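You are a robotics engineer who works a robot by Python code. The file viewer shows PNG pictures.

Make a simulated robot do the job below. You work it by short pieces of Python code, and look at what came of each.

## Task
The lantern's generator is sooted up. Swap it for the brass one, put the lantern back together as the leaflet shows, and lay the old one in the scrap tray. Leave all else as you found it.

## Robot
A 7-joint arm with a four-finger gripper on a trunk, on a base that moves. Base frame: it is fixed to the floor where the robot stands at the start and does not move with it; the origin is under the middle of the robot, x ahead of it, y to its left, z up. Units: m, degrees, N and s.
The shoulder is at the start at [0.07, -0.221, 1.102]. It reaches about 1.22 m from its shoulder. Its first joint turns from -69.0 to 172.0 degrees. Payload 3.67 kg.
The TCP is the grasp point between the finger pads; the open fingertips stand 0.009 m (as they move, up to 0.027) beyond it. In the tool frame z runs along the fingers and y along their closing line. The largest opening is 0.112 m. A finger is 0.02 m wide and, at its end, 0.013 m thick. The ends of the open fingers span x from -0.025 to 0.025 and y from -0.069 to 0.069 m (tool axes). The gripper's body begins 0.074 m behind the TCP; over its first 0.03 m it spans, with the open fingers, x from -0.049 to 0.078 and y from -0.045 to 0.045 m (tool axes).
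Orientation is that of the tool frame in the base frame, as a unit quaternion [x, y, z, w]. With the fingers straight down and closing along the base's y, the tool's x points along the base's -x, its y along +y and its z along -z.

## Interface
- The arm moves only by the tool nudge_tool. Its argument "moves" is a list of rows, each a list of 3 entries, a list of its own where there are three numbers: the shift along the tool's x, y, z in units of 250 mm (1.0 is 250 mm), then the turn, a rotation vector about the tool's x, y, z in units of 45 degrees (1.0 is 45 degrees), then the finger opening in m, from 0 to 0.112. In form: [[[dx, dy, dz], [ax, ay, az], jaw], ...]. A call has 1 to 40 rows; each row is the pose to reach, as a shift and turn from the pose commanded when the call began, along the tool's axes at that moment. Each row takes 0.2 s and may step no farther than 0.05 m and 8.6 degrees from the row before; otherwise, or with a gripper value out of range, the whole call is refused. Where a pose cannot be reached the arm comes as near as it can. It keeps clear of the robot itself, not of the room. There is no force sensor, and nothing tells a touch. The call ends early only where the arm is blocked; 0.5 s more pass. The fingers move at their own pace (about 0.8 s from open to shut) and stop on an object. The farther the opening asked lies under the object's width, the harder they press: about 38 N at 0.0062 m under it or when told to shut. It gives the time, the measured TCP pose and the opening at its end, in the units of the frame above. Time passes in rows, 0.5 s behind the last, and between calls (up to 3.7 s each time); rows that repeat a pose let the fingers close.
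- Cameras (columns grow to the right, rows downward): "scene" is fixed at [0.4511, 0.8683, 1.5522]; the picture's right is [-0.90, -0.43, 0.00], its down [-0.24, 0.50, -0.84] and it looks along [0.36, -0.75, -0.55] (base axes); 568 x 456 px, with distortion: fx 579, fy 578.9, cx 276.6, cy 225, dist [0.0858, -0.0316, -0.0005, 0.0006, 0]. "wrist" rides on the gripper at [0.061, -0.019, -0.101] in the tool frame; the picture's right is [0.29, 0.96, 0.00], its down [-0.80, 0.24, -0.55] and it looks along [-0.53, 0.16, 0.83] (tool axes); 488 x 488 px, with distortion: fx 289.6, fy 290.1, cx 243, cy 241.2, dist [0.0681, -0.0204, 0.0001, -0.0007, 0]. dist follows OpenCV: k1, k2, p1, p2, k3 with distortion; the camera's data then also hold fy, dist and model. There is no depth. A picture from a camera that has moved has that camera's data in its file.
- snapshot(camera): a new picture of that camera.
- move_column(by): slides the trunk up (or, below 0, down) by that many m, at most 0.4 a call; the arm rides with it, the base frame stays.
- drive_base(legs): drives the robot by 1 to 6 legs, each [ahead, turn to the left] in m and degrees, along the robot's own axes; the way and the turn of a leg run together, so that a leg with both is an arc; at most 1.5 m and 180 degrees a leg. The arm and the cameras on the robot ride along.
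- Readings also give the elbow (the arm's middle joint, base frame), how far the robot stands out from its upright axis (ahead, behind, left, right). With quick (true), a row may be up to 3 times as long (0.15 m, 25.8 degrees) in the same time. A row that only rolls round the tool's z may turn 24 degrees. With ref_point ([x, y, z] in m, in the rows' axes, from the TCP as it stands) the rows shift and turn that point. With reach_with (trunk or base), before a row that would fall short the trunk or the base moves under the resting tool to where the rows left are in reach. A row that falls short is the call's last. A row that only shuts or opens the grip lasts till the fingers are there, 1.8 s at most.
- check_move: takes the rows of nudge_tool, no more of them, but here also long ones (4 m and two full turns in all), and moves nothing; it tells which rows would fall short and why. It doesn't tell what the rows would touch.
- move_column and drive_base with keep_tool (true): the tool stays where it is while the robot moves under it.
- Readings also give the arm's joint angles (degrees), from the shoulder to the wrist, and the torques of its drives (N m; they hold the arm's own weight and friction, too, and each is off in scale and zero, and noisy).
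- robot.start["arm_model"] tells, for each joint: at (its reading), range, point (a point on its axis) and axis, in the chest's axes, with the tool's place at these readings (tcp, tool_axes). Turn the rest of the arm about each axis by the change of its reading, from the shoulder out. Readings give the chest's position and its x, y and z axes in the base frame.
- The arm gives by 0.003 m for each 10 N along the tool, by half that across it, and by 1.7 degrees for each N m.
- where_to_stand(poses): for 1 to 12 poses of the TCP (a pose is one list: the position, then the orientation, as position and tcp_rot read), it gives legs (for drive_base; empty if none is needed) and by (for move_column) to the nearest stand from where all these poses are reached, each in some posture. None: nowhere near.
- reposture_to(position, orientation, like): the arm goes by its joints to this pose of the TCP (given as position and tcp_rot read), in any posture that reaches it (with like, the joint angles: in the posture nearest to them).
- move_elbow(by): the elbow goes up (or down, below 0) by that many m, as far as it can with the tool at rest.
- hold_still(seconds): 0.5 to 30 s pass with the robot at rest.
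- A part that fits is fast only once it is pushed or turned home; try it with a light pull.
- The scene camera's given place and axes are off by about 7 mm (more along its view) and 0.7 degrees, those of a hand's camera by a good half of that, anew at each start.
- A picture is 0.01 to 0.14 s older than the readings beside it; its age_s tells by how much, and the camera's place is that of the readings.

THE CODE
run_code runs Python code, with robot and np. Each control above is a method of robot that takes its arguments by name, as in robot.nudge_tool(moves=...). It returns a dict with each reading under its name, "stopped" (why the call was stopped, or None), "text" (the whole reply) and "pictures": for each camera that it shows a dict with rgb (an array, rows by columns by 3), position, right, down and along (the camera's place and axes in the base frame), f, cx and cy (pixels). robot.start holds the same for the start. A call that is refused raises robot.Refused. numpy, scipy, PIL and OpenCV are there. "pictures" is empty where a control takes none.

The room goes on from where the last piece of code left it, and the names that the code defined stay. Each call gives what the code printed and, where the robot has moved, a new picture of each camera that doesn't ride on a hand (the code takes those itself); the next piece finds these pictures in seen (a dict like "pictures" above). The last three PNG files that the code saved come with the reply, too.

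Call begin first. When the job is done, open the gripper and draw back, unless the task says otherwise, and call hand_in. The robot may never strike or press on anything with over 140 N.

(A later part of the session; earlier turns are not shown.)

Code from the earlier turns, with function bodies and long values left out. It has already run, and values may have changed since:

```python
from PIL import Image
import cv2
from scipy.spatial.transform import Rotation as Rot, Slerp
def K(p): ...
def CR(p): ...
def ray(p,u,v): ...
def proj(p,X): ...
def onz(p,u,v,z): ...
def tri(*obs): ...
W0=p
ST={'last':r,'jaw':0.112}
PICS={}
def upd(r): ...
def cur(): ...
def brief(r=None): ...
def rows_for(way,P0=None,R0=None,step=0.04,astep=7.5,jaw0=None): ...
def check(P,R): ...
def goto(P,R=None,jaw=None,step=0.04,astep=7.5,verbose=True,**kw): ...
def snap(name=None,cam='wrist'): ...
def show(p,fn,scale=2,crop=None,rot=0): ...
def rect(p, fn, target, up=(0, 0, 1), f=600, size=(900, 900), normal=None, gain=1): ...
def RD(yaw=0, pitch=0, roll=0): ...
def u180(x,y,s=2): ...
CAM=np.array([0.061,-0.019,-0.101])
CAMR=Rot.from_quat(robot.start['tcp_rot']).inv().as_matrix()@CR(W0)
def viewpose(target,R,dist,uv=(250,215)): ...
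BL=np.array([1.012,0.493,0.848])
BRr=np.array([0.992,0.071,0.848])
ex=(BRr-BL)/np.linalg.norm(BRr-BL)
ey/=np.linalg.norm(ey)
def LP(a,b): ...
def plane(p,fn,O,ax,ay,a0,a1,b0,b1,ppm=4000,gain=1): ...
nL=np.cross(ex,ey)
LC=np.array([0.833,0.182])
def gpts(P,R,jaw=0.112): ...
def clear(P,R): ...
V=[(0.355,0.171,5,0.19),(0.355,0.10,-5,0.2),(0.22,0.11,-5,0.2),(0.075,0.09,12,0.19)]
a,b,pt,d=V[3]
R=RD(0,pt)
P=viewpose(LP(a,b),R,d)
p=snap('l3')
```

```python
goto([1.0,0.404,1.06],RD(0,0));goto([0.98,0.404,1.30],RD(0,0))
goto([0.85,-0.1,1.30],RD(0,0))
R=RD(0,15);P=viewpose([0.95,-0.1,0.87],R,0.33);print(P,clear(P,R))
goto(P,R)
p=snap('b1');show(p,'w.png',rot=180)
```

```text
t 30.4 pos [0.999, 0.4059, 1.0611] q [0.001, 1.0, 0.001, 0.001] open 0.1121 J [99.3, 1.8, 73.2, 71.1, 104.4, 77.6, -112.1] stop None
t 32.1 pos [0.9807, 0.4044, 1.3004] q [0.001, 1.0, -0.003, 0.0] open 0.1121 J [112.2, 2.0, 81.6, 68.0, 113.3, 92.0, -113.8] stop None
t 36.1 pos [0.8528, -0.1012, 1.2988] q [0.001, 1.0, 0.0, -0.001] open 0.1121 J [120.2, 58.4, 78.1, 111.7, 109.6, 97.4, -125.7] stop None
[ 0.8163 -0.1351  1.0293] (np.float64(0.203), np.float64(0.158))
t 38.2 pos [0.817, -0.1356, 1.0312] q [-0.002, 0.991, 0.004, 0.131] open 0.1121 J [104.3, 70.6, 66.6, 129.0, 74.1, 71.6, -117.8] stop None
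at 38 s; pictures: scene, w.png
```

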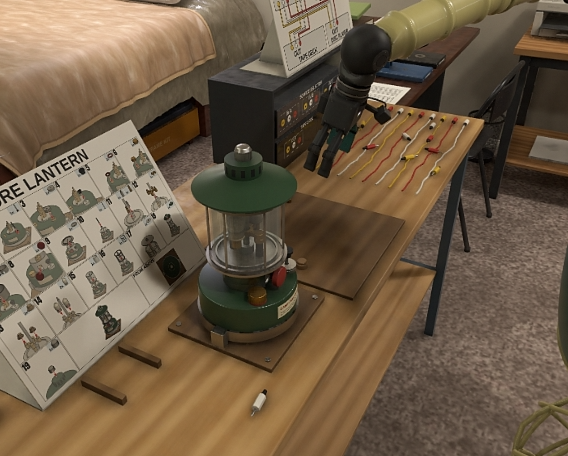

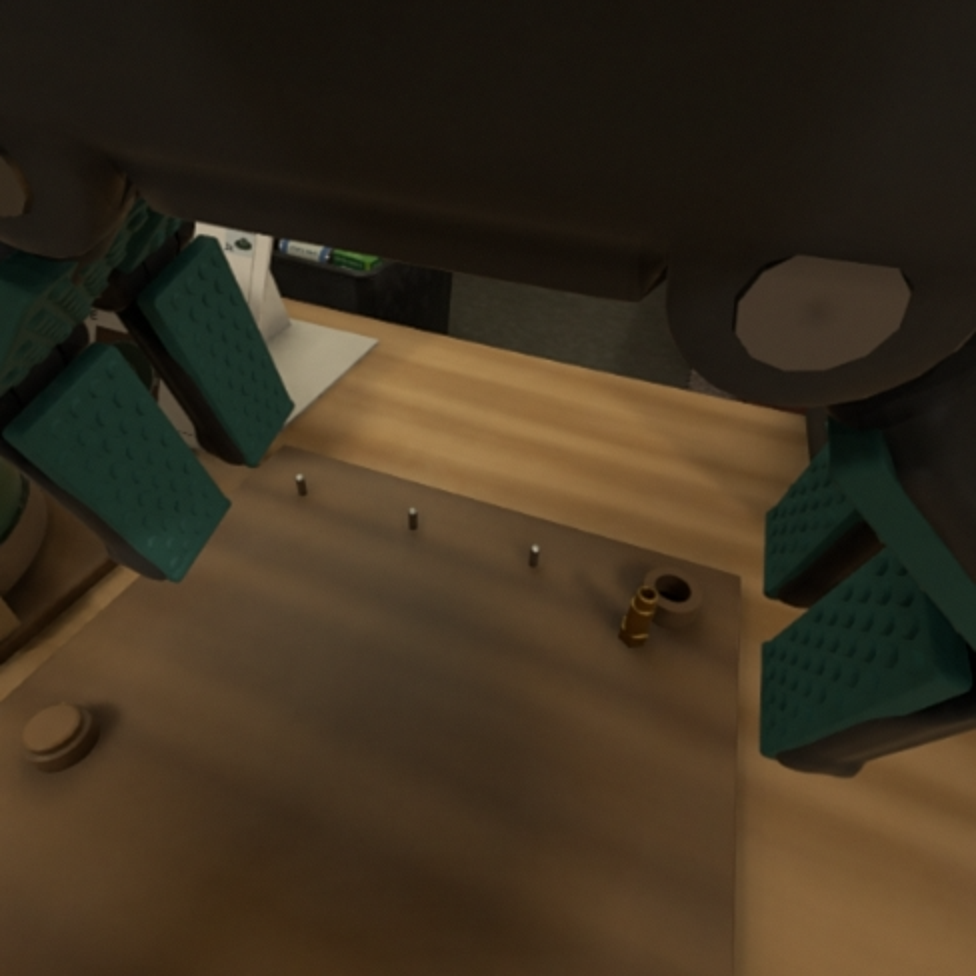

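```python
CMD={'P':cur()[0],'R':cur()[1]}
LOG=[]
def meas():
    return cur()
def mv(P=None,R=None,jaw=None,step=0.04,astep=7.5,verbose=True,hold=0,**kw):
    # moves in the commanded frame (tracked here)
    if jaw is not None: ST['jaw']=jaw
    if R is None: R=CMD['R']
    if P is None: P=CMD['P']
    return path([(P,R,ST['jaw'])],step=step,astep=astep,verbose=verbose,hold=hold,**kw)
def path(way,step=0.04,astep=7.5,verbose=True,hold=0,**kw):
    P0,R0=CMD['P'],CMD['R']
    rows=rows_for(way,P0,R0,step=step,astep=astep);rows+= [rows[-1]]*hold
    ab=[(P0+R0.apply(np.array(q[0])*0.25),R0*Rot.from_rotvec(np.array(q[1])*45,degrees=True),q[2]) for q in rows]
    for i in range(0,len(ab),40):
        ch=ab[i:i+40];P0,R0=CMD['P'],CMD['R']
        rr=[[list(map(float,R0.inv().apply(P-P0)/0.25)),list(map(float,(R0.inv()*R).as_rotvec(degrees=True)/45)),float(j)] for P,R,j in ch]
        r=upd(robot.nudge_tool(moves=rr,**kw));ST['jaw']=ch[-1][2]
        if r['stopped']:
            print('STOPPED',r['text']);CMD['P'],CMD['R']=cur();raise RuntimeError('stopped')
        CMD['P'],CMD['R']=ch[-1][0],ch[-1][1]
    Pm,Rm=cur();e=(Pm-CMD['P'])*1000;ea=(Rm*CMD['R'].inv()).as_rotvec(degrees=True)
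    LOG.append((CMD['P'].copy(),CMD['R'],Pm,Rm,r))
    if verbose: print('cmd',CMD['P'],'err mm',e.round(1),'deg',ea.round(2),'open',r['opening'],'J6,7',r['joint angles'][5:],'tq',r['joint torques'])
    return r
mv([0.80,-0.135,1.32],RD(0,10));mv([0.93,0.39,1.32],RD(0,20))
T=LP(0.10,0.18)
R=RD(0,40);P=T-0.13*R.apply([0,0,1]);print(P,clear(P,R))
mv(P,R)
CAL=[]
CAL.append(snap());show(CAL[-1],'w.png',rot=180)
print(list(robot.snapshot(camera='wrist').keys()))
```

```text
cmd [ 0.8   -0.135  1.32 ] err mm [-3.8  3.5  0.7] deg [-0.24  0.24  0.09] open 0.1121 J6,7 [96.4, -123.3] tq [26.81, -15.26, 16.12, -5.88, -0.02, 0.41, -0.07]
cmd [0.93 0.39 1.32] err mm [-1.5  1.5 -4.2] deg [-0.45  0.19 -0.08] open 0.1121 J6,7 [83.9, -98.4] tq [45.31, 7.53, 19.04, -8.51, -0.08, 0.1, -0.41]
[1.01   0.389  1.1055] (np.float64(0.098), np.float64(0.07))
cmd [1.01   0.389  1.1055] err mm [-4.2  1.2 -2.5] deg [-0.22  0.38 -0.08] open 0.1121 J6,7 [68.5, -80.4] tq [47.61, 5.99, 18.37, -5.7, -0.83, 0.51, -0.35]
['stopped', 'text', 'taken', 'pictures']
at 47 s; pictures: scene, w.png
```

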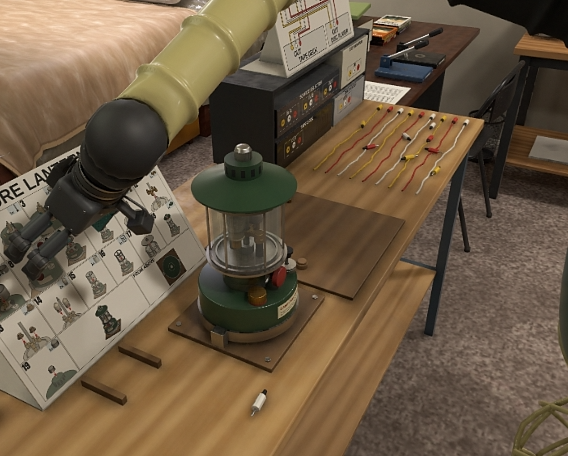

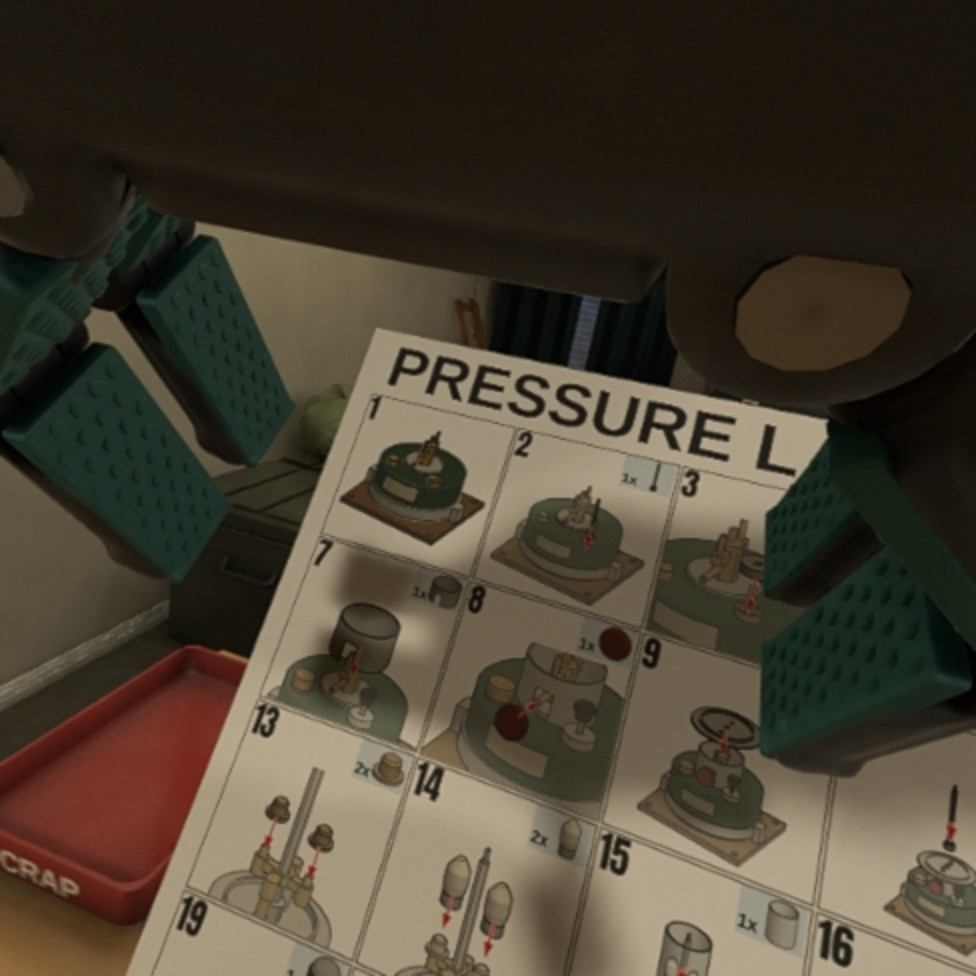

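```python
CAL=[]
def settle(t=1.0,verbose=True):
    r=upd(robot.hold_still(seconds=t));Pm,Rm=cur()
    if verbose: print('   settled err',((Pm-CMD['P'])*1000).round(1),(Rm*CMD['R'].inv()).as_rotvec(degrees=True).round(2),'open',r['opening'])
    return r
def shot(name=None):
    p=snap(name);p['cmd']=(CMD['P'].copy(),CMD['R']);p['meas']=cur();p['jaw']=ST['last']['opening'];return p
settle(1);settle(2);CAL.append(shot())
for (yaw,pt,roll,d,a,b) in [(0,40,-70,0.12,0.11,0.18),(0,35,-35,0.08,0.09,0.17),(0,25,0,0.09,0.1,0.15),(0,40,45,0.13,0.1,0.18),(0,45,90,0.10,0.1,0.19),(0,45,135,0.14,0.1,0.19),(0,50,180,0.10,0.1,0.21),(0,45,220,0.15,0.1,0.2),(0,50,180,0.16,0.11,0.22)]:
    R=RD(yaw,pt,roll);P=LP(a,b)-d*R.apply([0,0,1]);c=clear(P,R);print(c)
    if min(c)<0.03: continue
    mv(P,R);settle(1);CAL.append(shot())
```

```text
settled err [-3.6  1.6 -3.5] [-0.22  0.38 -0.08] open 0.1121
   settled err [-3.7  1.7 -3.5] [-0.22  0.38 -0.08] open 0.1121
(np.float64(0.074), np.float64(0.05))
cmd [1.0159 0.379  1.0979] err mm [-0.3  0.7 -4. ] deg [-0.35  0.   -0.24] open 0.1121 J6,7 [59.5, -146.7] tq [47.47, 6.45, 16.93, -5.73, -0.7, 0.63, -0.49]
   settled err [-2.   2.1 -4.4] [-0.38  0.02 -0.15] open 0.1121
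(np.float64(0.033), np.float64(0.073))
cmd [1.0433 0.3992 1.0627] err mm [ 0.3  1.4 -4. ] deg [-0.05  0.2  -0.27] open 0.1121 J6,7 [61.2, -120.5] tq [48.87, 4.88, 17.38, -6.58, -0.44, 0.39, -0.22]
   settled err [ 0.5  1.3 -4.4] [-0.2   0.01 -0.02] open 0.1121
(np.float64(0.045), np.float64(0.085))
cmd [1.0411 0.3897 1.0612] err mm [-0.2  0.8 -6.3] deg [-0.47 -0.07  0.01] open 0.1121 J6,7 [65.0, -96.7] tq [51.36, 4.67, 18.02, -4.8, -0.38, 0.22, -0.48]
   settled err [ 1.3  1.1 -4.2] [-0.34 -0.07 -0.07] open 0.1121
(np.float64(0.087), np.float64(0.076))
cmd [1.01   0.389  1.1055] err mm [ 0.9  1.6 -3.8] deg [-0.35  0.   -0.07] open 0.1121 J6,7 [69.5, -36.3] tq [48.89, 3.77, 19.45, -4.34, -0.56, 0.37, -0.46]
   settled err [ 1.   1.6 -3.9] [-0.32  0.14 -0.01] open 0.1121
(np.float64(0.064), np.float64(0.082))
cmd [1.0276 0.3888 1.0854] err mm [-0.2  0.9 -2.6] deg [-0.32  0.18  0.13] open 0.1121 J6,7 [74.5, 7.8] tq [48.2, 1.97, 19.42, -3.17, -0.91, 0.5, -0.3]
   settled err [-0.1  0.9 -2.7] [-0.5   0.21  0.14] open 0.1121
(np.float64(0.103), np.float64(0.066))
cmd [0.9993 0.3888 1.1137] err mm [ 0.2  1.3 -4.6] deg [-0.23  0.11 -0.06] open 0.1121 J6,7 [83.8, 48.9] tq [49.06, 1.23, 21.11, -0.58, -0.66, 0.29, -0.3]
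   settled err [ 0.3  1.2 -4.6] [-0.34 -0.05  0.05] open 0.1121
(np.float64(0.078), np.float64(0.08))
cmd [1.0313 0.3883 1.0965] err mm [ 0.6  0.1 -4.4] deg [-0.37  0.2  -0.3 ] open 0.1121 J6,7 [86.7, 87.6] tq [48.43, -1.22, 20.51, 0.77, -0.83, 0.39, -0.18]
   settled err [ 0.6  0.1 -4.4] [-0.47  0.2  -0.35] open 0.1121
(np.float64(0.116), np.float64(0.065))
cmd [0.997  0.3886 1.1295] err mm [-0.8  1.8 -5.3] deg [-0.25  0.05  0.04] open 0.1121 J6,7 [96.9, 119.2] tq [48.48, -2.24, 19.72, 3.94, -0.91, 0.03, -0.38]
   settled err [-0.6  1.9 -5.7] [-0.43 -0.03  0.09] open 0.1121
(np.float64(0.137), np.float64(0.058))
cmd [0.9897 0.3781 1.1439] err mm [-0.9  2.  -3.7] deg [-0.51 -0.05  0.01] open 0.1121 J6,7 [92.2, 88.6] tq [45.81, -1.34, 21.93, 0.77, -0.94, 0.33, -0.17]
   settled err [-0.8  2.3 -3.9] [-0.42 -0.05 -0.19] open 0.1121
at 75 s; pictures: scene
```

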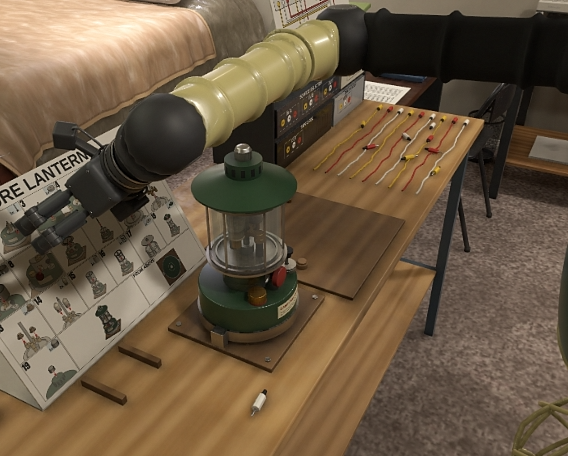

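```python
print(ST['last']['elbow'])
mv(CMD['P']+[-0.03,0,0.17]);mv([0.9,0.38,1.33],RD(0,10,0));print(ST['last']['elbow'])
from scipy.optimize import least_squares
poly=np.array([(195,235),(640,315),(670,300),(690,370),(780,420),(815,420),(815,440),(750,505),(745,765),(830,795),(976,755),(976,976),(0,976),(0,460),(150,595),(190,595),(245,505),(270,470),(308,410),(228,235)])
MASK=np.zeros((488,488),np.uint8);cv2.fillPoly(MASK,[np.round(487.5-poly/2).astype(np.int32)],255)
ppm=2000;A0,A1,B0,B1=-0.005,0.425,-0.005,0.305
def rectg(p):
    im=plane(p,None,BL,ex,ey,A0,A1,B0,B1,ppm);q=dict(p);q['rgb']=np.dstack([MASK]*3)
    m=plane(q,None,BL,ex,ey,A0,A1,B0,B1,ppm)[...,0]>250
    g=np.log(cv2.cvtColor(im,cv2.COLOR_RGB2GRAY).astype(np.float32)+8)
    g=cv2.GaussianBlur(g,(0,0),1.2)-cv2.GaussianBlur(g,(0,0),6)
    return g,cv2.erode(m.astype(np.uint8),np.ones((9,9),np.uint8))>0
ALL=CAL+[PICS[k] for k in('l0','l1','l2','l3')]
G=[rectg(p) for p in ALL]
def px2ab(x,y): return A0+x/ppm,B1-y/ppm
def sub(c,x,y):
    dx=(c[y,x-1]-c[y,x+1])/(2*(c[y,x-1]-2*c[y,x]+c[y,x+1]));dy=(c[y-1,x]-c[y+1,x])/(2*(c[y-1,x]-2*c[y,x]+c[y+1,x]));return x+dx,y+dy
H=14;SR=34
tracks=[];taken=np.zeros(G[0][0].shape,np.uint8)
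for ref in (0,3,12,11):
    g,m=G[ref];mm=cv2.erode(m.astype(np.uint8),np.ones((2*H+3,2*H+3),np.uint8))
    mm[:40]=0;mm[:,:25]=0;mm[-30:]=0;mm[:,-30:]=0;mm[taken>0]=0
    pts=cv2.goodFeaturesToTrack(g,60,0.08,20,mask=mm,blockSize=11)
    if pts is None: continue
    for x,y in pts[:,0].astype(int):
        t=g[y-H:y+H+1,x-H:x+H+1];obs={}
        for i,(gi,mi) in enumerate(G):
            y0,x0=max(0,y-H-SR),max(0,x-H-SR)
            c=cv2.matchTemplate(gi[y0:y+H+SR+1,x0:x+H+SR+1],t,cv2.TM_CCOEFF_NORMED)
            _,v,_,(cx,cy)=cv2.minMaxLoc(c)
            if v<0.85 or cx in(0,c.shape[1]-1) or cy in(0,c.shape[0]-1): continue
            if not mi[y0+cy:y0+cy+2*H+1,x0+cx:x0+cx+2*H+1].all(): continue
            sx,sy=sub(c,cx,cy);obs[i]=proj(ALL[i],LP(*px2ab(sx+x0+H,sy+y0+H)))[0]
        if len(obs)>=3: tracks.append((px2ab(x,y),obs));cv2.circle(taken,(int(x),int(y)),20,1,-1)
print(len(tracks),[sum(i in t[1] for t in tracks) for i in range(len(ALL))])
```

```text
[0.7902, -0.0986, 1.2661]
cmd [0.9597 0.3781 1.3139] err mm [-0.1  2.4 -4.5] deg [-0.36 -0.05 -0.04] open 0.1121 J6,7 [100.5, 84.2] tq [47.19, 3.19, 21.57, -1.07, -0.92, 0.35, -0.15]
cmd [0.9  0.38 1.33] err mm [-2.3  1.9 -3.2] deg [-0.35 -0.1   0.08] open 0.1121 J6,7 [98.4, -98.6] tq [47.04, 5.11, 20.21, -4.45, 0.15, 0.28, -0.26]
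[0.7672, -0.0809, 1.4544]
112 [71, 70, 50, 62, 63, 69, 91, 74, 89, 90, 79, 8, 41, 22]
at 82 s; pictures: scene
```

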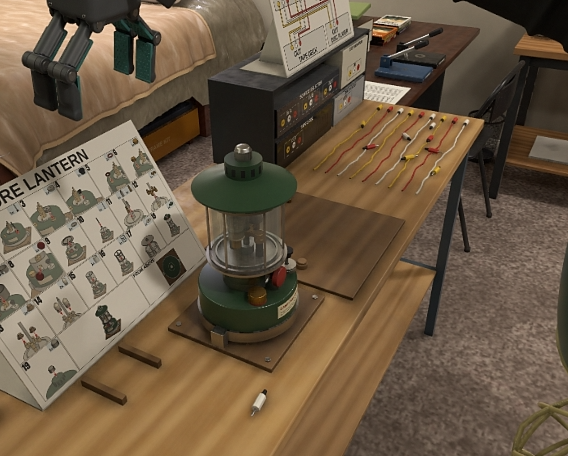

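```python
def orth(M):
    U,_,Vt=np.linalg.svd(M);return U@Vt
def dproj(Y,p):
    x=Y[:,0]/Y[:,2];y=Y[:,1]/Y[:,2];r2=x*x+y*y;k=p['dist'];s=1+k[0]*r2+k[1]*r2*r2
    return np.c_[(x*s+2*k[2]*x*y+k[3]*(r2+2*x*x))*p['f']+p['cx'],(y*s+k[2]*(r2+2*y*y)+2*k[3]*x*y)*p['fy']+p['cy']]
N=len(ALL);M=len(tracks)
oi=np.array([i for t in tracks for i in t[1]]);oj=np.array([j for j,t in enumerate(tracks) for i in t[1]]);ouv=np.array([t[1][i] for t in tracks for i in t[1]])
Cs=np.array([p['position'] for p in ALL]);Rs=np.array([orth(CR(p)) for p in ALL])
def res(x,sp=0.0008,sa=0.0015):
    dr=Rot.from_rotvec(x[:3]).as_matrix();dt=x[3:6];pl=x[6:9];e=x[9:9+6*N].reshape(N,6);ab=x[9+6*N:].reshape(M,2)
    X=BL+ab[:,:1]*ex+ab[:,1:]*ey+(pl[0]+pl[1]*ab[:,:1]+pl[2]*ab[:,1:])*nL
    Rn=Rot.from_rotvec(e[:,3:]).as_matrix()@Rs;C=Cs+e[:,:3]+Rn@dt;Rn=Rn@dr
    Y=np.einsum('ni,nij->nj',X[oj]-C[oi],Rn[oi])
    return np.r_[((dproj(Y,W0)-ouv)/0.25).ravel(),(e[:,:3]/sp).ravel(),(e[:,3:]/sa).ravel(),x[:3]/0.01,x[3:6]/0.005]
x0=np.r_[np.zeros(9+6*N),np.array([t[0] for t in tracks]).ravel()]
sol=least_squares(res,x0,loss='soft_l1',x_scale=1e-3,max_nfev=40);x=sol.x
print('rot deg',np.degrees(x[:3]),'t mm',x[3:6]*1000,'plane',x[6:9])
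print('px rms',np.median(np.abs(sol.fun[:2*len(oi)]))*0.25)
e=x[9:9+6*N].reshape(N,6);print(np.c_[e[:,:3]*1000,np.degrees(e[:,3:])].round(2))
cov=np.linalg.inv(sol.jac.T@sol.jac);print(np.degrees(np.sqrt(np.diag(cov))[:3]),np.sqrt(np.diag(cov))[3:6]*1000)
for i,p in enumerate(CAL): print(((p['meas'][0]-p['cmd'][0])*1000).round(1), ((p['position']-p['meas'][0]-p['meas'][1].apply(CAM))*1000).round(1))
```

```text
rot deg [-0.313  -0.2574  0.8577] t mm [-2.0582 -2.6436 10.849 ] plane [-0.0026  0.005  -0.0179]
px rms 0.0507488704685386
[[-2.78  3.2  -2.06  0.08 -0.02  0.09]
 [-3.06  0.58 -2.52  0.03 -0.08  0.04]
 [-2.82  0.87 -4.2   0.02 -0.11 -0.01]
 [-0.16  2.64 -2.17  0.1  -0.08  0.12]
 [-2.    2.8  -1.84  0.04  0.05  0.08]
 [-1.49  2.81 -2.87  0.12 -0.06  0.  ]
 [-1.17  2.2  -0.21  0.05 -0.07 -0.01]
 [-2.37  0.83 -1.77  0.08 -0.04 -0.12]
 [-3.29  0.79 -0.62  0.11  0.06  0.05]
 [-3.51  0.53 -0.36  0.05  0.05 -0.  ]
 [-0.25 -1.39  2.34  0.    0.02 -0.12]
 [ 4.01 -6.46 -2.15 -0.08 -0.04 -0.07]
 [ 4.63 -1.51 -2.93  0.07 -0.   -0.11]
 [ 1.26  3.5  -2.87  0.05  0.03 -0.02]]
[0.0376 0.0895 0.1798] [0.8028 2.002  3.6057]
[-3.7  1.7 -3.5] [-0.5  0.3 -0.5]
[-2.   2.1 -4.4] [-0.4 -1.9 -0.7]
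[ 0.5  1.3 -4.4] [-0.3  1.9 -0.3]
[ 1.3  1.1 -4.2] [-0.9  1.1 -0.4]
[ 1.   1.6 -3.9] [-1.   0.5 -0.4]
[-0.1  0.9 -2.7] [-0.6  1.1 -0.7]
[ 0.3  1.2 -4.6] [-1.7 -0.7 -0.2]
[ 0.6  0.1 -4.4] [-0.1  0.5  0.2]
[-0.6  1.9 -5.7] [ 0.4 -1.6  0.5]
[-0.8  2.3 -3.9] [ 1.  -1.6 -0.4]
at 82 s; pictures: none, as the robot has not moved
```

```python
keep=np.abs(sol.fun[:2*len(oi)]).reshape(-1,2).max(1)*0.25<0.5;print(keep.mean())
oi,oj,ouv=oi[keep],oj[keep],ouv[keep]
def gn(f,x,it=8,h=1e-6):
    for k in range(it):
        r0=f(x);J=np.array([(f(x+h*np.eye(1,len(x),i)[0])-r0)/h for i in range(len(x))]).T
        d=np.linalg.lstsq(J,-r0,rcond=None)[0];x=x+d
        if np.abs(d).max()<1e-6: break
    return x,f(x),J
def fit(label):
    x,rr,J=gn(lambda x:res(x,0.001,0.002),x0.copy())
    print(label,'rot deg',np.degrees(x[:3]),'t mm',x[3:6]*1000,'plane',x[6:9],'px',np.sqrt(np.mean(rr[:2*len(oi)]**2))*0.25)
    e=x[9:9+6*N].reshape(N,6);print(np.c_[e[:,:3]*1000,np.degrees(e[:,3:])].round(2))
    cov=np.linalg.pinv(J.T@J);print(np.degrees(np.sqrt(np.diag(cov))[:3]),np.sqrt(np.diag(cov))[3:6]*1000);return x
xa=fit('pic')
Cs0,Rs0=Cs.copy(),Rs.copy()
for i,p in enumerate(CAL): Cs[i]=p['meas'][0]+p['meas'][1].apply(CAM)
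xb=fit('meas')
for i,p in enumerate(CAL): Cs[i]=p['cmd'][0]+p['cmd'][1].apply(CAM)+np.array([-0.3,1.4,-4.2])*1e-3
xc=fit('cmd')
Cs[:]=Cs0
```

```text
0.9977246871444824
pic rot deg [-0.364  -0.0427  0.4883] t mm [-1.152   3.0585  3.5932] plane [ 0.0135  0.0026 -0.0224] px 0.07358645649698554
[[ 0.37  0.88  0.3  -0.02 -0.05  0.03]
 [ 0.02  0.2   0.3   0.01 -0.03  0.04]
 [-1.28 -1.01 -0.54 -0.06 -0.01 -0.04]
 [-0.49  0.16  0.12 -0.05  0.01  0.05]
 [ 0.49 -0.38 -0.05 -0.08  0.06  0.04]
 [ 0.21 -0.38 -0.51  0.02 -0.05  0.  ]
 [ 0.75  0.15  0.42 -0.05 -0.12 -0.  ]
 [-0.5  -0.01  0.56  0.03 -0.01 -0.07]
 [-0.51  0.75  0.54  0.06  0.06  0.05]
 [-0.23  0.09  0.34  0.01  0.03  0.04]
 [ 1.09  0.16 -0.41  0.04  0.01 -0.08]
 [ 0.71 -0.3  -0.72  0.04 -0.04 -0.05]
 [ 0.09 -0.09 -0.82  0.07  0.06 -0.07]
 [-0.71 -0.21  0.48 -0.08  0.04  0.  ]]
[0.0385 0.0724 0.1391] [0.3333 0.6238 1.2451]
meas rot deg [-0.3662 -0.0549  0.5053] t mm [-0.6085  3.5062  2.1198] plane [ 0.015   0.0027 -0.0223] px 0.07384787812118865
[[ 0.68  0.93  0.49 -0.02 -0.06  0.03]
 [ 0.29 -1.01  0.26 -0.01 -0.03  0.03]
 [-0.78  0.98 -0.25 -0.05 -0.02 -0.02]
 [-0.91  0.97  0.05 -0.05  0.01  0.05]
 [-0.06 -0.51 -0.04 -0.08  0.07  0.04]
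 [-0.22  0.17 -1.01  0.02 -0.04  0.  ]
 [-0.88 -0.61  0.06 -0.06 -0.1  -0.01]
 [-0.48  0.87  0.71  0.02 -0.01 -0.07]
 [ 0.06  0.02  1.2   0.05  0.05  0.04]
 [ 0.85 -1.04 -0.13  0.    0.02  0.03]
 [ 1.36  0.11 -0.4   0.03  0.   -0.08]
 [ 0.63 -0.26 -0.75  0.05 -0.04 -0.05]
 [-0.07 -0.18 -0.85  0.07  0.06 -0.07]
 [-0.48 -0.43  0.67 -0.08  0.04 -0.  ]]
[0.0385 0.0724 0.1391] [0.3331 0.6235 1.2444]
cmd rot deg [-0.3634 -0.0456  0.4909] t mm [-0.641   3.6488  2.8325] plane [ 0.0148  0.0026 -0.0223] px 0.07371050494091458
[[-2.59  0.92  1.65 -0.01 -0.05  0.03]
 [-1.46 -0.54  0.41  0.01 -0.02  0.04]
 [-0.19  0.34 -0.39 -0.05 -0.02 -0.03]
 [ 0.31  0.61 -0.1  -0.05  0.    0.06]
 [ 1.17 -0.39 -0.04 -0.08  0.05  0.05]
 [-0.04 -0.13  0.05  0.02 -0.05  0.  ]
 [-0.24 -0.48 -0.74 -0.05 -0.11 -0.01]
 [ 1.12  0.3   0.58  0.03 -0.02 -0.07]
 [ 0.04  0.67 -0.13  0.06  0.05  0.05]
 [ 0.67  0.34  0.05  0.02  0.02  0.04]
 [ 1.42 -0.08 -0.7   0.03  0.01 -0.08]
 [ 0.55 -0.18 -0.73  0.05 -0.04 -0.04]
 [-0.14 -0.4  -0.72  0.06  0.06 -0.07]
 [-0.63 -1.    0.8  -0.09  0.04 -0.01]]
[0.0385 0.0724 0.1392] [0.333  0.6232 1.2439]
at 82 s; pictures: none, as the robot has not moved
```

```python
DR=Rot.from_rotvec(xa[:3]).as_matrix();DT=(xa[3:6]+xb[3:6]+xc[3:6])/3
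BL=BL+nL*0.0135;ey=ey-0.0224*nL;ey/=np.linalg.norm(ey);nL=np.cross(ex,ey)
def fix(p):
    q=dict(p);R=orth(CR(p));q['position']=np.array(p['position'])+R@DT;R=R@DR
    q['right'],q['down'],q['along']=R[:,0],R[:,1],R[:,2];q['raw']=p;return q
CAMR0=orth(np.mean([p['meas'][1].inv().as_matrix()@orth(CR(p)) for p in CAL],0))
print(CAMR0,np.mean([p['meas'][1].inv().apply(p['position']-p['meas'][0]) for p in CAL],0))
def toolcam(p=None):
    q=dict(p if p is not None else W0);R=CAMR0@DR;q['position']=CAM+CAMR0@DT;q['right'],q['down'],q['along']=R[:,0],R[:,1],R[:,2];return q
print(toolcam()['position'])
def shot(name=None):
    p=snap();p['cmd']=(CMD['P'].copy(),CMD['R']);p['meas']=cur();p['jaw']=ST['last']['opening'];q=fix(p)
    if name: PICS[name]=q
    return q
def overlay(p,fn,curves=(),pts=(),scale=3,crop=None,rot=0,gain=1.0,gamma=1.0):
    x0,y0,x1,y1=crop or (0,0,p['rgb'].shape[1],p['rgb'].shape[0])
    im=p['rgb'][y0:y1,x0:x1].astype(float)/255;im=(np.clip(im*gain,0,1)**gamma*255).astype(np.uint8)
    im=cv2.resize(im,None,fx=scale,fy=scale,interpolation=cv2.INTER_CUBIC)
    f=lambda X:np.round(((proj(p,X)-[x0,y0]+0.5)*scale-0.5)*16).astype(np.int32)
    for c in curves: cv2.polylines(im,[f(c)],False,(255,0,255),1,cv2.LINE_AA,4)
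    for X in pts: cv2.circle(im,tuple(map(int,f(X)[0])),40,(255,255,0),1,cv2.LINE_AA,4)
    if rot==180: im=im[::-1,::-1]
    if fn: Image.fromarray(np.ascontiguousarray(im)).save(fn)
    return im
overlay(toolcam(PICS['o1']),'w.png',pts=[[x,y,0.009] for x in(-0.025,-0.005,0.005,0.025) for y in(-0.056,0.056)],scale=2.5,rot=180)
R=RD(0,50);P=viewpose([0.835,0.182,1.05],R,0.32);print(P,clear(P,R))
mv([0.68,0.25,1.33],RD(0,20));mv(P,R);settle()
p=shot('f1');rect(p,'l.png',[0.835,0.182,1.03],f=900,size=(800,1100),gain=1.3);print(ST['last']['elbow'])
```

```text
[[ 0.2879 -0.7971 -0.5308]
 [ 0.9577  0.2401  0.1589]
 [ 0.0008 -0.5541  0.8324]] [ 0.0616 -0.0187 -0.101 ]
[ 0.0565 -0.0185 -0.1005]
[0.6437 0.1486 1.1016] (np.float64(0.399), np.float64(0.078))
cmd [0.68 0.25 1.33] err mm [-2.3  3.4 -3.8] deg [-0.32 -0.04 -0.17] open 0.1121 J6,7 [95.9, -73.5] tq [34.37, 0.54, 15.93, -8.32, -0.28, 0.66, -0.32]
cmd [0.6437 0.1486 1.1016] err mm [ 18.9  54.1 115.5] deg [-0.31 15.56 -0.15] open 0.1121 J6,7 [95.2, -61.0] tq [32.81, -0.5, 14.29, -7.09, -0.55, 0.77, -0.32]
   settled err [ 19.1  54.1 115.2] [-0.42 15.67 -0.19] open 0.1121
[0.721, -0.2318, 1.4883]
at 87 s; pictures: scene, w.png, l.png
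```

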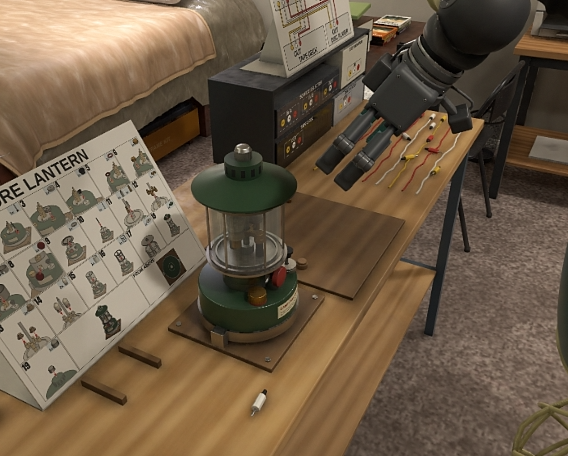

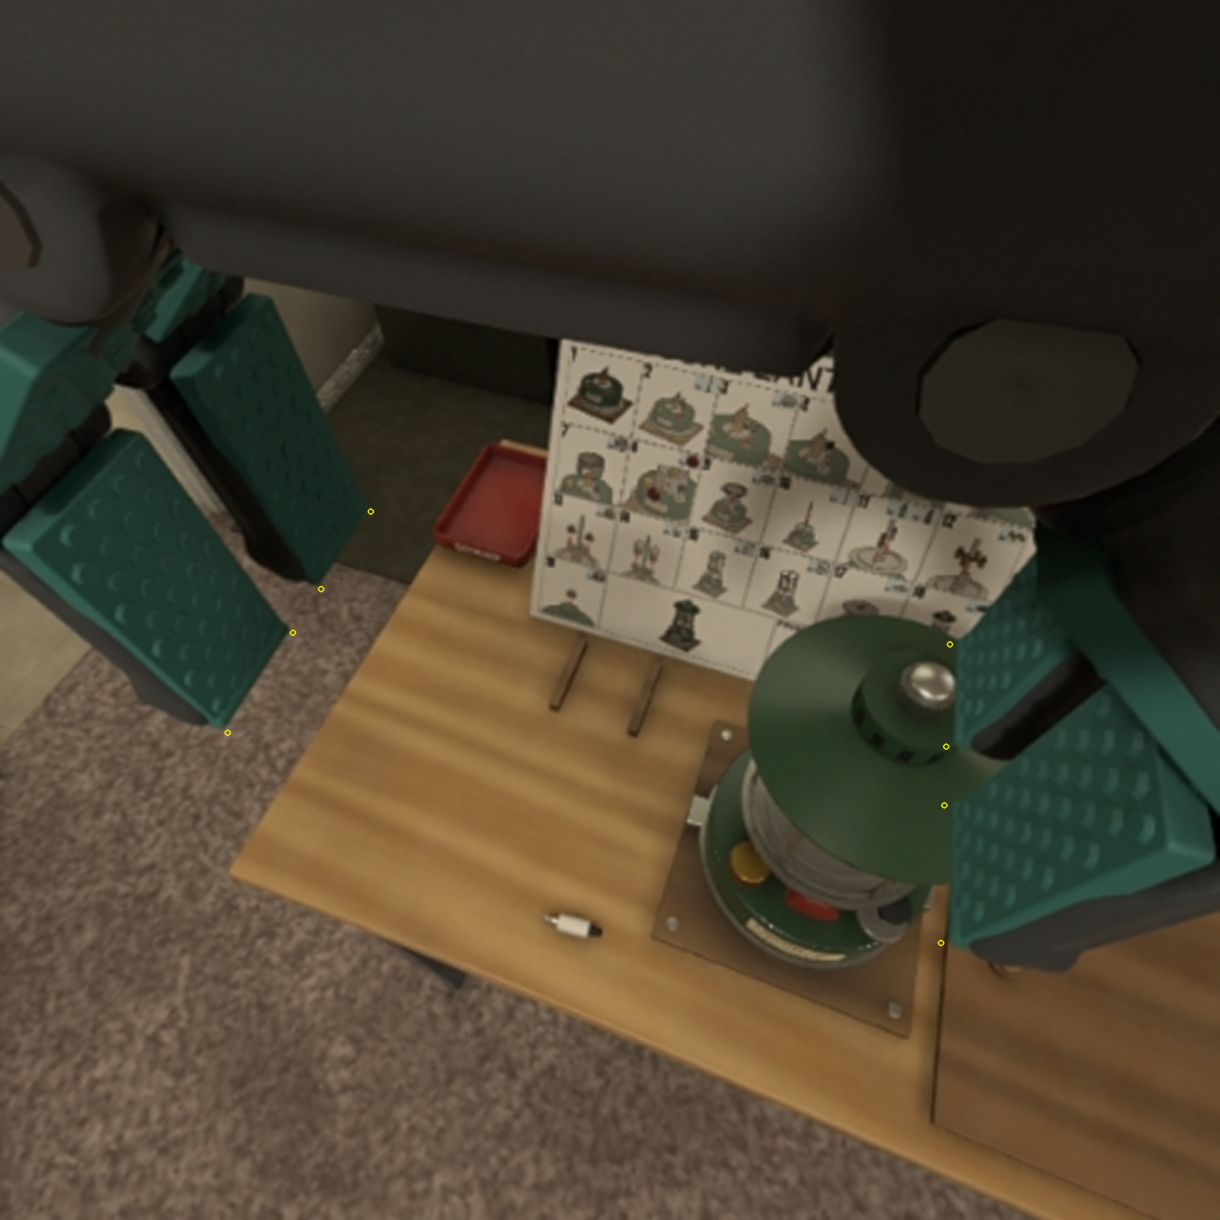

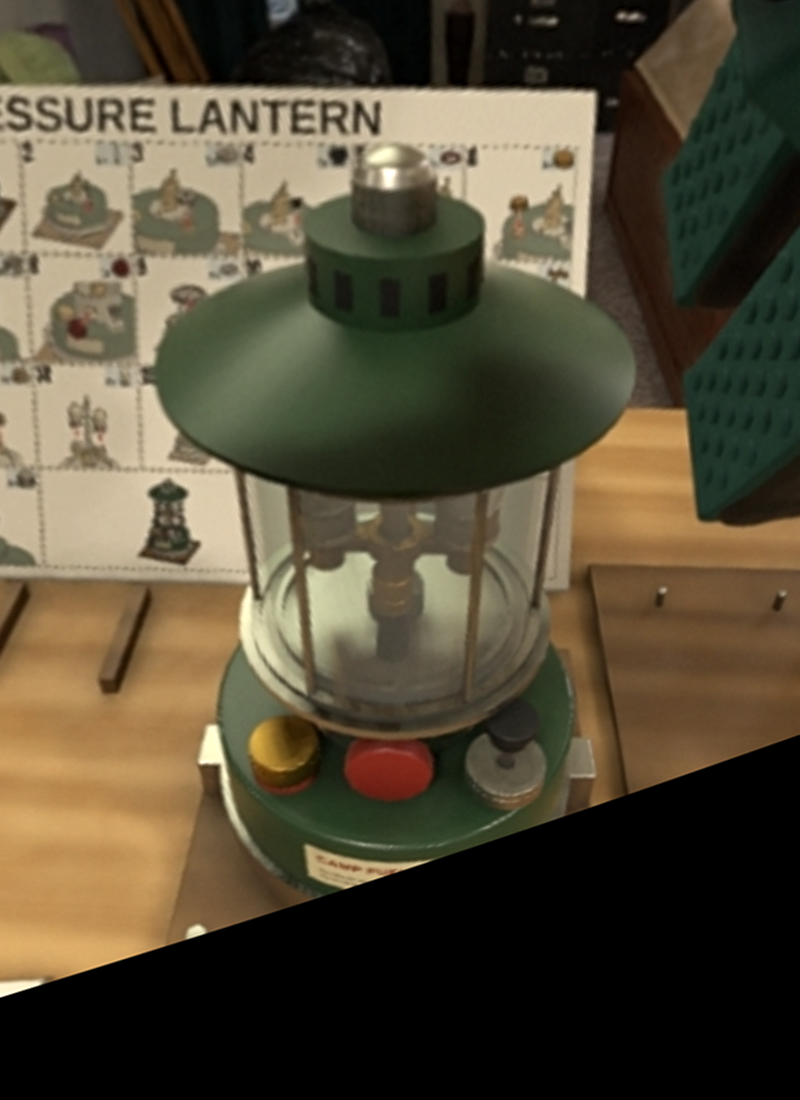

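```python
print(LOG[-1][4]['text']);print(LOG[-1][4].keys());print(LOG[-2][4].keys())
```

```text
clock: 85.8
position: [0.6626, 0.2027, 1.2171]
tcp_rot: [0.0, 0.955, -0.003, 0.296]
opening: 0.1121
joint angles: [113.5, 25.7, 88.1, 143.8, 79.3, 95.2, -61.0]
joint torques: [32.81, -0.5, 14.29, -7.09, -0.55, 0.77, -0.32]
elbow: [0.7204, -0.2275, 1.4874]
out of reach, approached as far as the arm can: row 4 (row 4: joint 4 at its end (1 is at the shoulder); short by 0.023 m and 3.0 degrees)
joints allow a turn about the tool's z of: [230.0, -110.0]
trunk travel left (down, up): [-0.744, 0.096]
robot x, y, heading: [0.1974, 0.168, 1.5]
stands out: [0.609, 0.28, 0.3, 0.496]
chest position: [0.1967, 0.1702, 1.2938]
chest axes: [[0.9997, 0.0253, -0.0002], [-0.0253, 0.9997, 0.0005], [0.0002, -0.0005, 1.0]]
dict_keys(['stopped', 'text', 'clock', 'position', 'tcp_rot', 'opening', 'joint angles', 'joint torques', 'elbow', 'out of reach, approached as far as the arm can', "joints allow a turn about the tool's z of", 'trunk travel left (down, up)', 'robot x, y, heading', 'stands out', 'chest position', 'chest axes', 'pictures'])
dict_keys(['stopped', 'text', 'clock', 'position', 'tcp_rot', 'opening', 'joint angles', 'joint torques', 'elbow', "joints allow a turn about the tool's z of", 'trunk travel left (down, up)', 'robot x, y, heading', 'stands out', 'chest position', 'chest axes', 'pictures'])
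at 87 s; pictures: none, as the robot has not moved
```

```python
def resync():
    CMD['P'],CMD['R']=cur()
resync()
def path(way,step=0.04,astep=7.5,verbose=True,hold=0,**kw):
    P0,R0=CMD['P'],CMD['R']
    rows=rows_for(way,P0,R0,step=step,astep=astep);rows+= [rows[-1]]*hold
    ab=[(P0+R0.apply(np.array(q[0])*0.25),R0*Rot.from_rotvec(np.array(q[1])*45,degrees=True),q[2]) for q in rows]
    for i in range(0,len(ab),40):
        ch=ab[i:i+40];P0,R0=CMD['P'],CMD['R']
        rr=[[list(map(float,R0.inv().apply(P-P0)/0.25)),list(map(float,(R0.inv()*R).as_rotvec(degrees=True)/45)),float(j)] for P,R,j in ch]
        r=upd(robot.nudge_tool(moves=rr,**kw));ST['jaw']=ch[-1][2]
        if r['stopped'] or any('out of reach' in k for k in r):
            print('STOPPED',r['text']);resync();raise RuntimeError('stopped')
        CMD['P'],CMD['R']=ch[-1][0],ch[-1][1]
    odd=[k for k in r if k not in LOG[0][4]]
    if odd: print('NOTE',{k:r[k] for k in odd})
    Pm,Rm=cur();e=(Pm-CMD['P'])*1000;ea=(Rm*CMD['R'].inv()).as_rotvec(degrees=True)
    LOG.append((CMD['P'].copy(),CMD['R'],Pm,Rm,r))
    if verbose: print('cmd',CMD['P'],'err mm',e.round(1),'deg',ea.round(2),'open',r['opening'],'J6,7',r['joint angles'][5:],'tq',r['joint torques'])
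    return r
mv([0.75,0.19,1.26],RD(0,10))
for i,yaw in enumerate((0,-90,-180)):
    mv([0.835,0.182,1.225],RD(yaw));settle(0.5);shot('t%d'%i)
ims=[overlay(PICS['t%d'%i],None,scale=2,gamma=0.75) for i in range(3)]
Image.fromarray(np.hstack(ims[:2])).save('w.png');print(ST['last']['elbow'],ST['last']['joint angles'])
```

```text
cmd [0.75 0.19 1.26] err mm [-1.4  1.   2.9] deg [0.33 0.02 0.14] open 0.1121 J6,7 [92.6, -86.6] tq [37.27, -1.83, 17.53, -5.53, 0.26, 0.14, -0.43]
cmd [0.835 0.182 1.225] err mm [-0.5  3.   0.8] deg [ 0.23 -0.34  0.23] open 0.1121 J6,7 [93.4, -99.2] tq [42.35, -0.87, 18.93, -4.58, 0.2, 0.37, -0.16]
   settled err [-0.4  2.9  0.6] [ 0.11 -0.34  0.23] open 0.1121
cmd [0.835 0.182 1.225] err mm [-2.2  0.8  0. ] deg [ 0.   -0.16 -0.  ] open 0.1121 J6,7 [87.7, -10.5] tq [41.13, -2.64, 19.38, -4.61, 0.34, 0.43, -0.41]
   settled err [-2.4  1.1 -0.1] [ 0.   -0.16  0.16] open 0.1121
cmd [0.835 0.182 1.225] err mm [-1.2  1.6  1.3] deg [ 0.11  0.11 -0.  ] open 0.1121 J6,7 [81.0, 76.8] tq [41.89, -2.98, 18.84, -5.75, 0.22, 0.19, -0.36]
   settled err [-0.9  1.1  1. ] [ 0.11  0.11 -0.  ] open 0.1121
[0.6946, -0.2735, 1.5072] [118.3, 30.6, 74.1, 111.2, 112.5, 81.0, 76.8]
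at 97 s; pictures: scene, w.png
```

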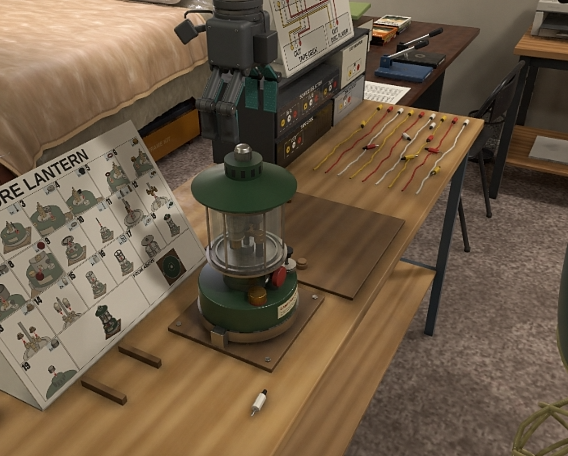

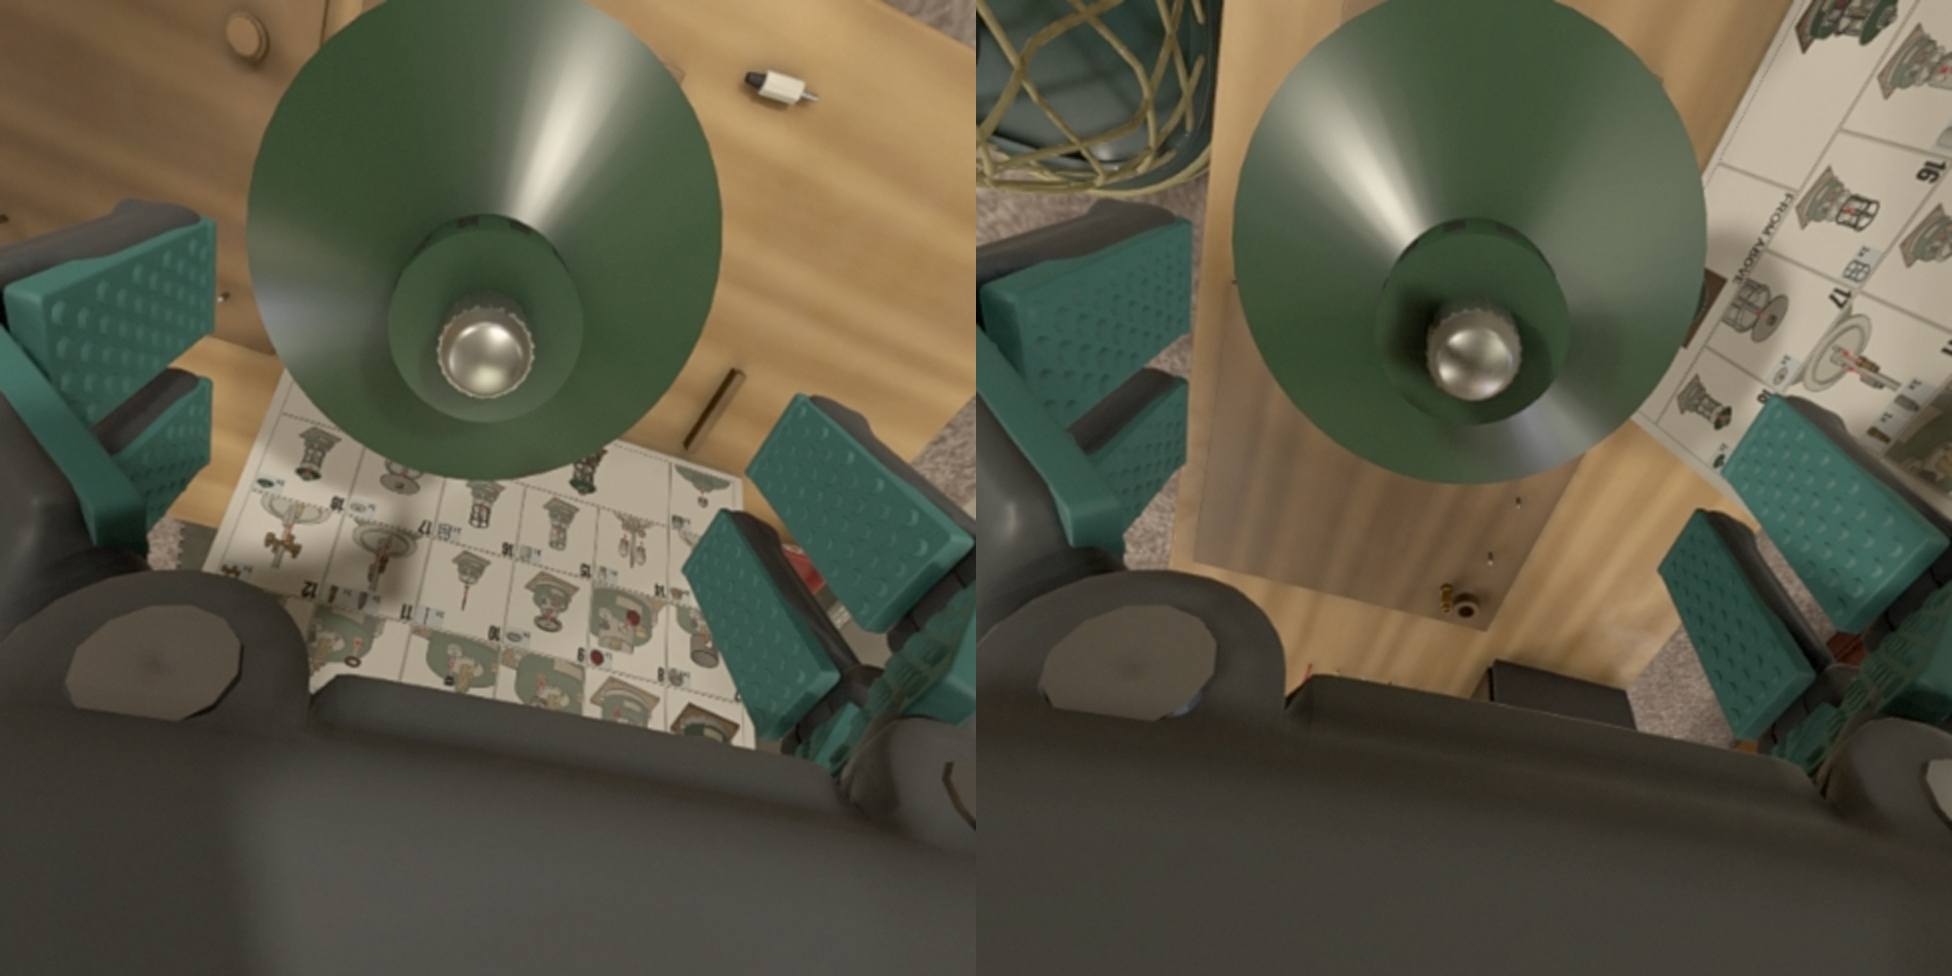

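```python
from scipy.ndimage import map_coordinates
def circ(cx,cy,z,r,n=73,a0=0,a1=360):
    t=np.radians(np.linspace(a0,a1,n));return np.c_[cx+r*np.cos(t),cy+r*np.sin(t),np.full(n,z)]
def edges(p,c,sr=4,n=90,thr=0.04,mask=None,sign=0,ang=None,log=True):
    t=np.linspace(0,2*np.pi,n,endpoint=False)
    if ang is not None: t=np.radians(np.linspace(ang[0],ang[1],n))
    f=lambda t:proj(p,np.c_[c[0]+c[3]*np.cos(t),c[1]+c[3]*np.sin(t),np.full(len(t),c[2])])
    u=f(t);tg=f(t+1e-3)-u;tg/=np.linalg.norm(tg,axis=1)[:,None];nr=np.c_[tg[:,1],-tg[:,0]]
    if np.mean(np.sum(nr*(u-proj(p,c[:3])),1))<0: nr=-nr
    if 'lg' not in p: p['lg']=cv2.GaussianBlur(np.sqrt(p['rgb'].astype(np.float32)/255),(0,0),0.6)
    s=np.arange(-sr-0.75,sr+0.76,0.25);Q=u[:,None]+s[None,:,None]*nr[:,None]
    I=np.stack([map_coordinates(p['lg'][...,k],[Q[...,1],Q[...,0]],order=3,mode='nearest',prefilter=True) for k in range(3)],-1)
    D=(I[:,4:]-I[:,:-4]);g=np.linalg.norm(D,axis=2)
    if sign: g=g*(np.sign(D.sum(2))==sign)
    s=s[2:-2];k=g.argmax(1);out=[]
    h,w=p['rgb'].shape[:2]
    for i in range(len(t)):
        if k[i] in(0,len(s)-1) or g[i,k[i]]<thr: continue
        a,b,cc=g[i,k[i]-1:k[i]+2];d=s[k[i]]+0.25*(a-cc)/(2*(a-2*b+cc)-1e-12)
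        q=u[i]+d*nr[i]
        if not(2<q[0]<w-3 and 2<q[1]<h-3): continue
        if mask is not None and not mask[int(q[1]),int(q[0])]: continue
        out.append(q)
    return np.array(out).reshape(-1,2)
def rays(p,uv):
    x=cv2.undistortPoints(uv[:,None].astype(float),K(p),np.array(p['dist'],float))[:,0]
    return np.c_[x,np.ones(len(x))]@CR(p).T
def fitc(ps,c,free=(0,1,2,3),srs=(6,3,1.5),mask=None,verbose=True,angs=None,**kw):
    c=np.array(c,float);free=list(free)
    for sr in srs:
        E=[edges(p,c,sr,mask=mask,ang=None if angs is None else angs[i],**kw) for i,p in enumerate(ps)]
        D=[rays(p,e) if len(e) else np.zeros((0,3)) for p,e in zip(ps,E)]
        def rs(v):
            cc=c.copy();cc[free]=v;o=[]
            for p,d in zip(ps,D):
                t=(cc[2]-p['position'][2])/d[:,2];X=p['position']+d*t[:,None]
                rad=X[:,:2]-cc[:2];rn=np.linalg.norm(rad,axis=1);ur=rad/rn[:,None]
                # distance in px, approx
                tg=np.c_[-ur[:,1],ur[:,0],np.zeros(len(ur))];nn=np.cross(tg,d);nn/=np.linalg.norm(nn,axis=1)[:,None]
                o.append((rn-cc[3])*np.abs(np.sum(nn[:,:2]*ur,1))/np.abs(t)*p['f'])
            return np.concatenate(o)
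        s=least_squares(rs,c[free],loss='cauchy',f_scale=max(0.3,sr/6),x_scale=1e-3);c[free]=s.x
    if verbose: print('circle',(c*1000).round(2),'n',[len(e) for e in E],'med px',np.median(np.abs(s.fun)).round(2))
    return c
T=[PICS['t%d'%i] for i in range(3)];f1=PICS['f1']
print('nut top',tri((T[0],243,175),(T[1],249,177)), onz(f1,*proj(f1,[0.835,0.182,1.17])[0],1.17))
rim=fitc(T+[f1],[0.836,0.183,1.105,0.08],srs=(14,8,3,1.5),mask=MASK)
for p in T+[f1]: fitc([p],rim,free=(0,1),srs=(3,1.5),mask=MASK)
cr=fitc(T+[f1],[rim[0],rim[1],1.152,0.029],free=(2,3),srs=(4,2,1.5),mask=MASK,thr=0.02)
ims=[overlay(p,None,curves=[circ(*rim),circ(*cr)],scale=2.5,gamma=0.7,crop=(100,0,400,300)) for p in (T[0],f1)]
Image.fromarray(np.hstack(ims)).save('w.png')
```

```text
nut top (array([0.8349, 0.184 , 1.1752]), array([0.0004, 0.0004])) [0.835 0.182 1.17 ]
circle [ 834.67  183.7  1120.39   79.86] n [76, 78, 62, 69] med px 0.26
circle [ 834.57  183.79 1120.39   79.86] n [76] med px 0.08
circle [ 834.8   183.65 1120.39   79.86] n [77] med px 0.19
circle [ 834.53  182.87 1120.39   79.86] n [69] med px 0.15
circle [ 832.37  183.79 1120.39   79.86] n [77] med px 0.56
circle [ 834.67  183.7  1148.26   28.68] n [37, 44, 31, 48] med px 0.58
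at 97 s; pictures: w.png
```

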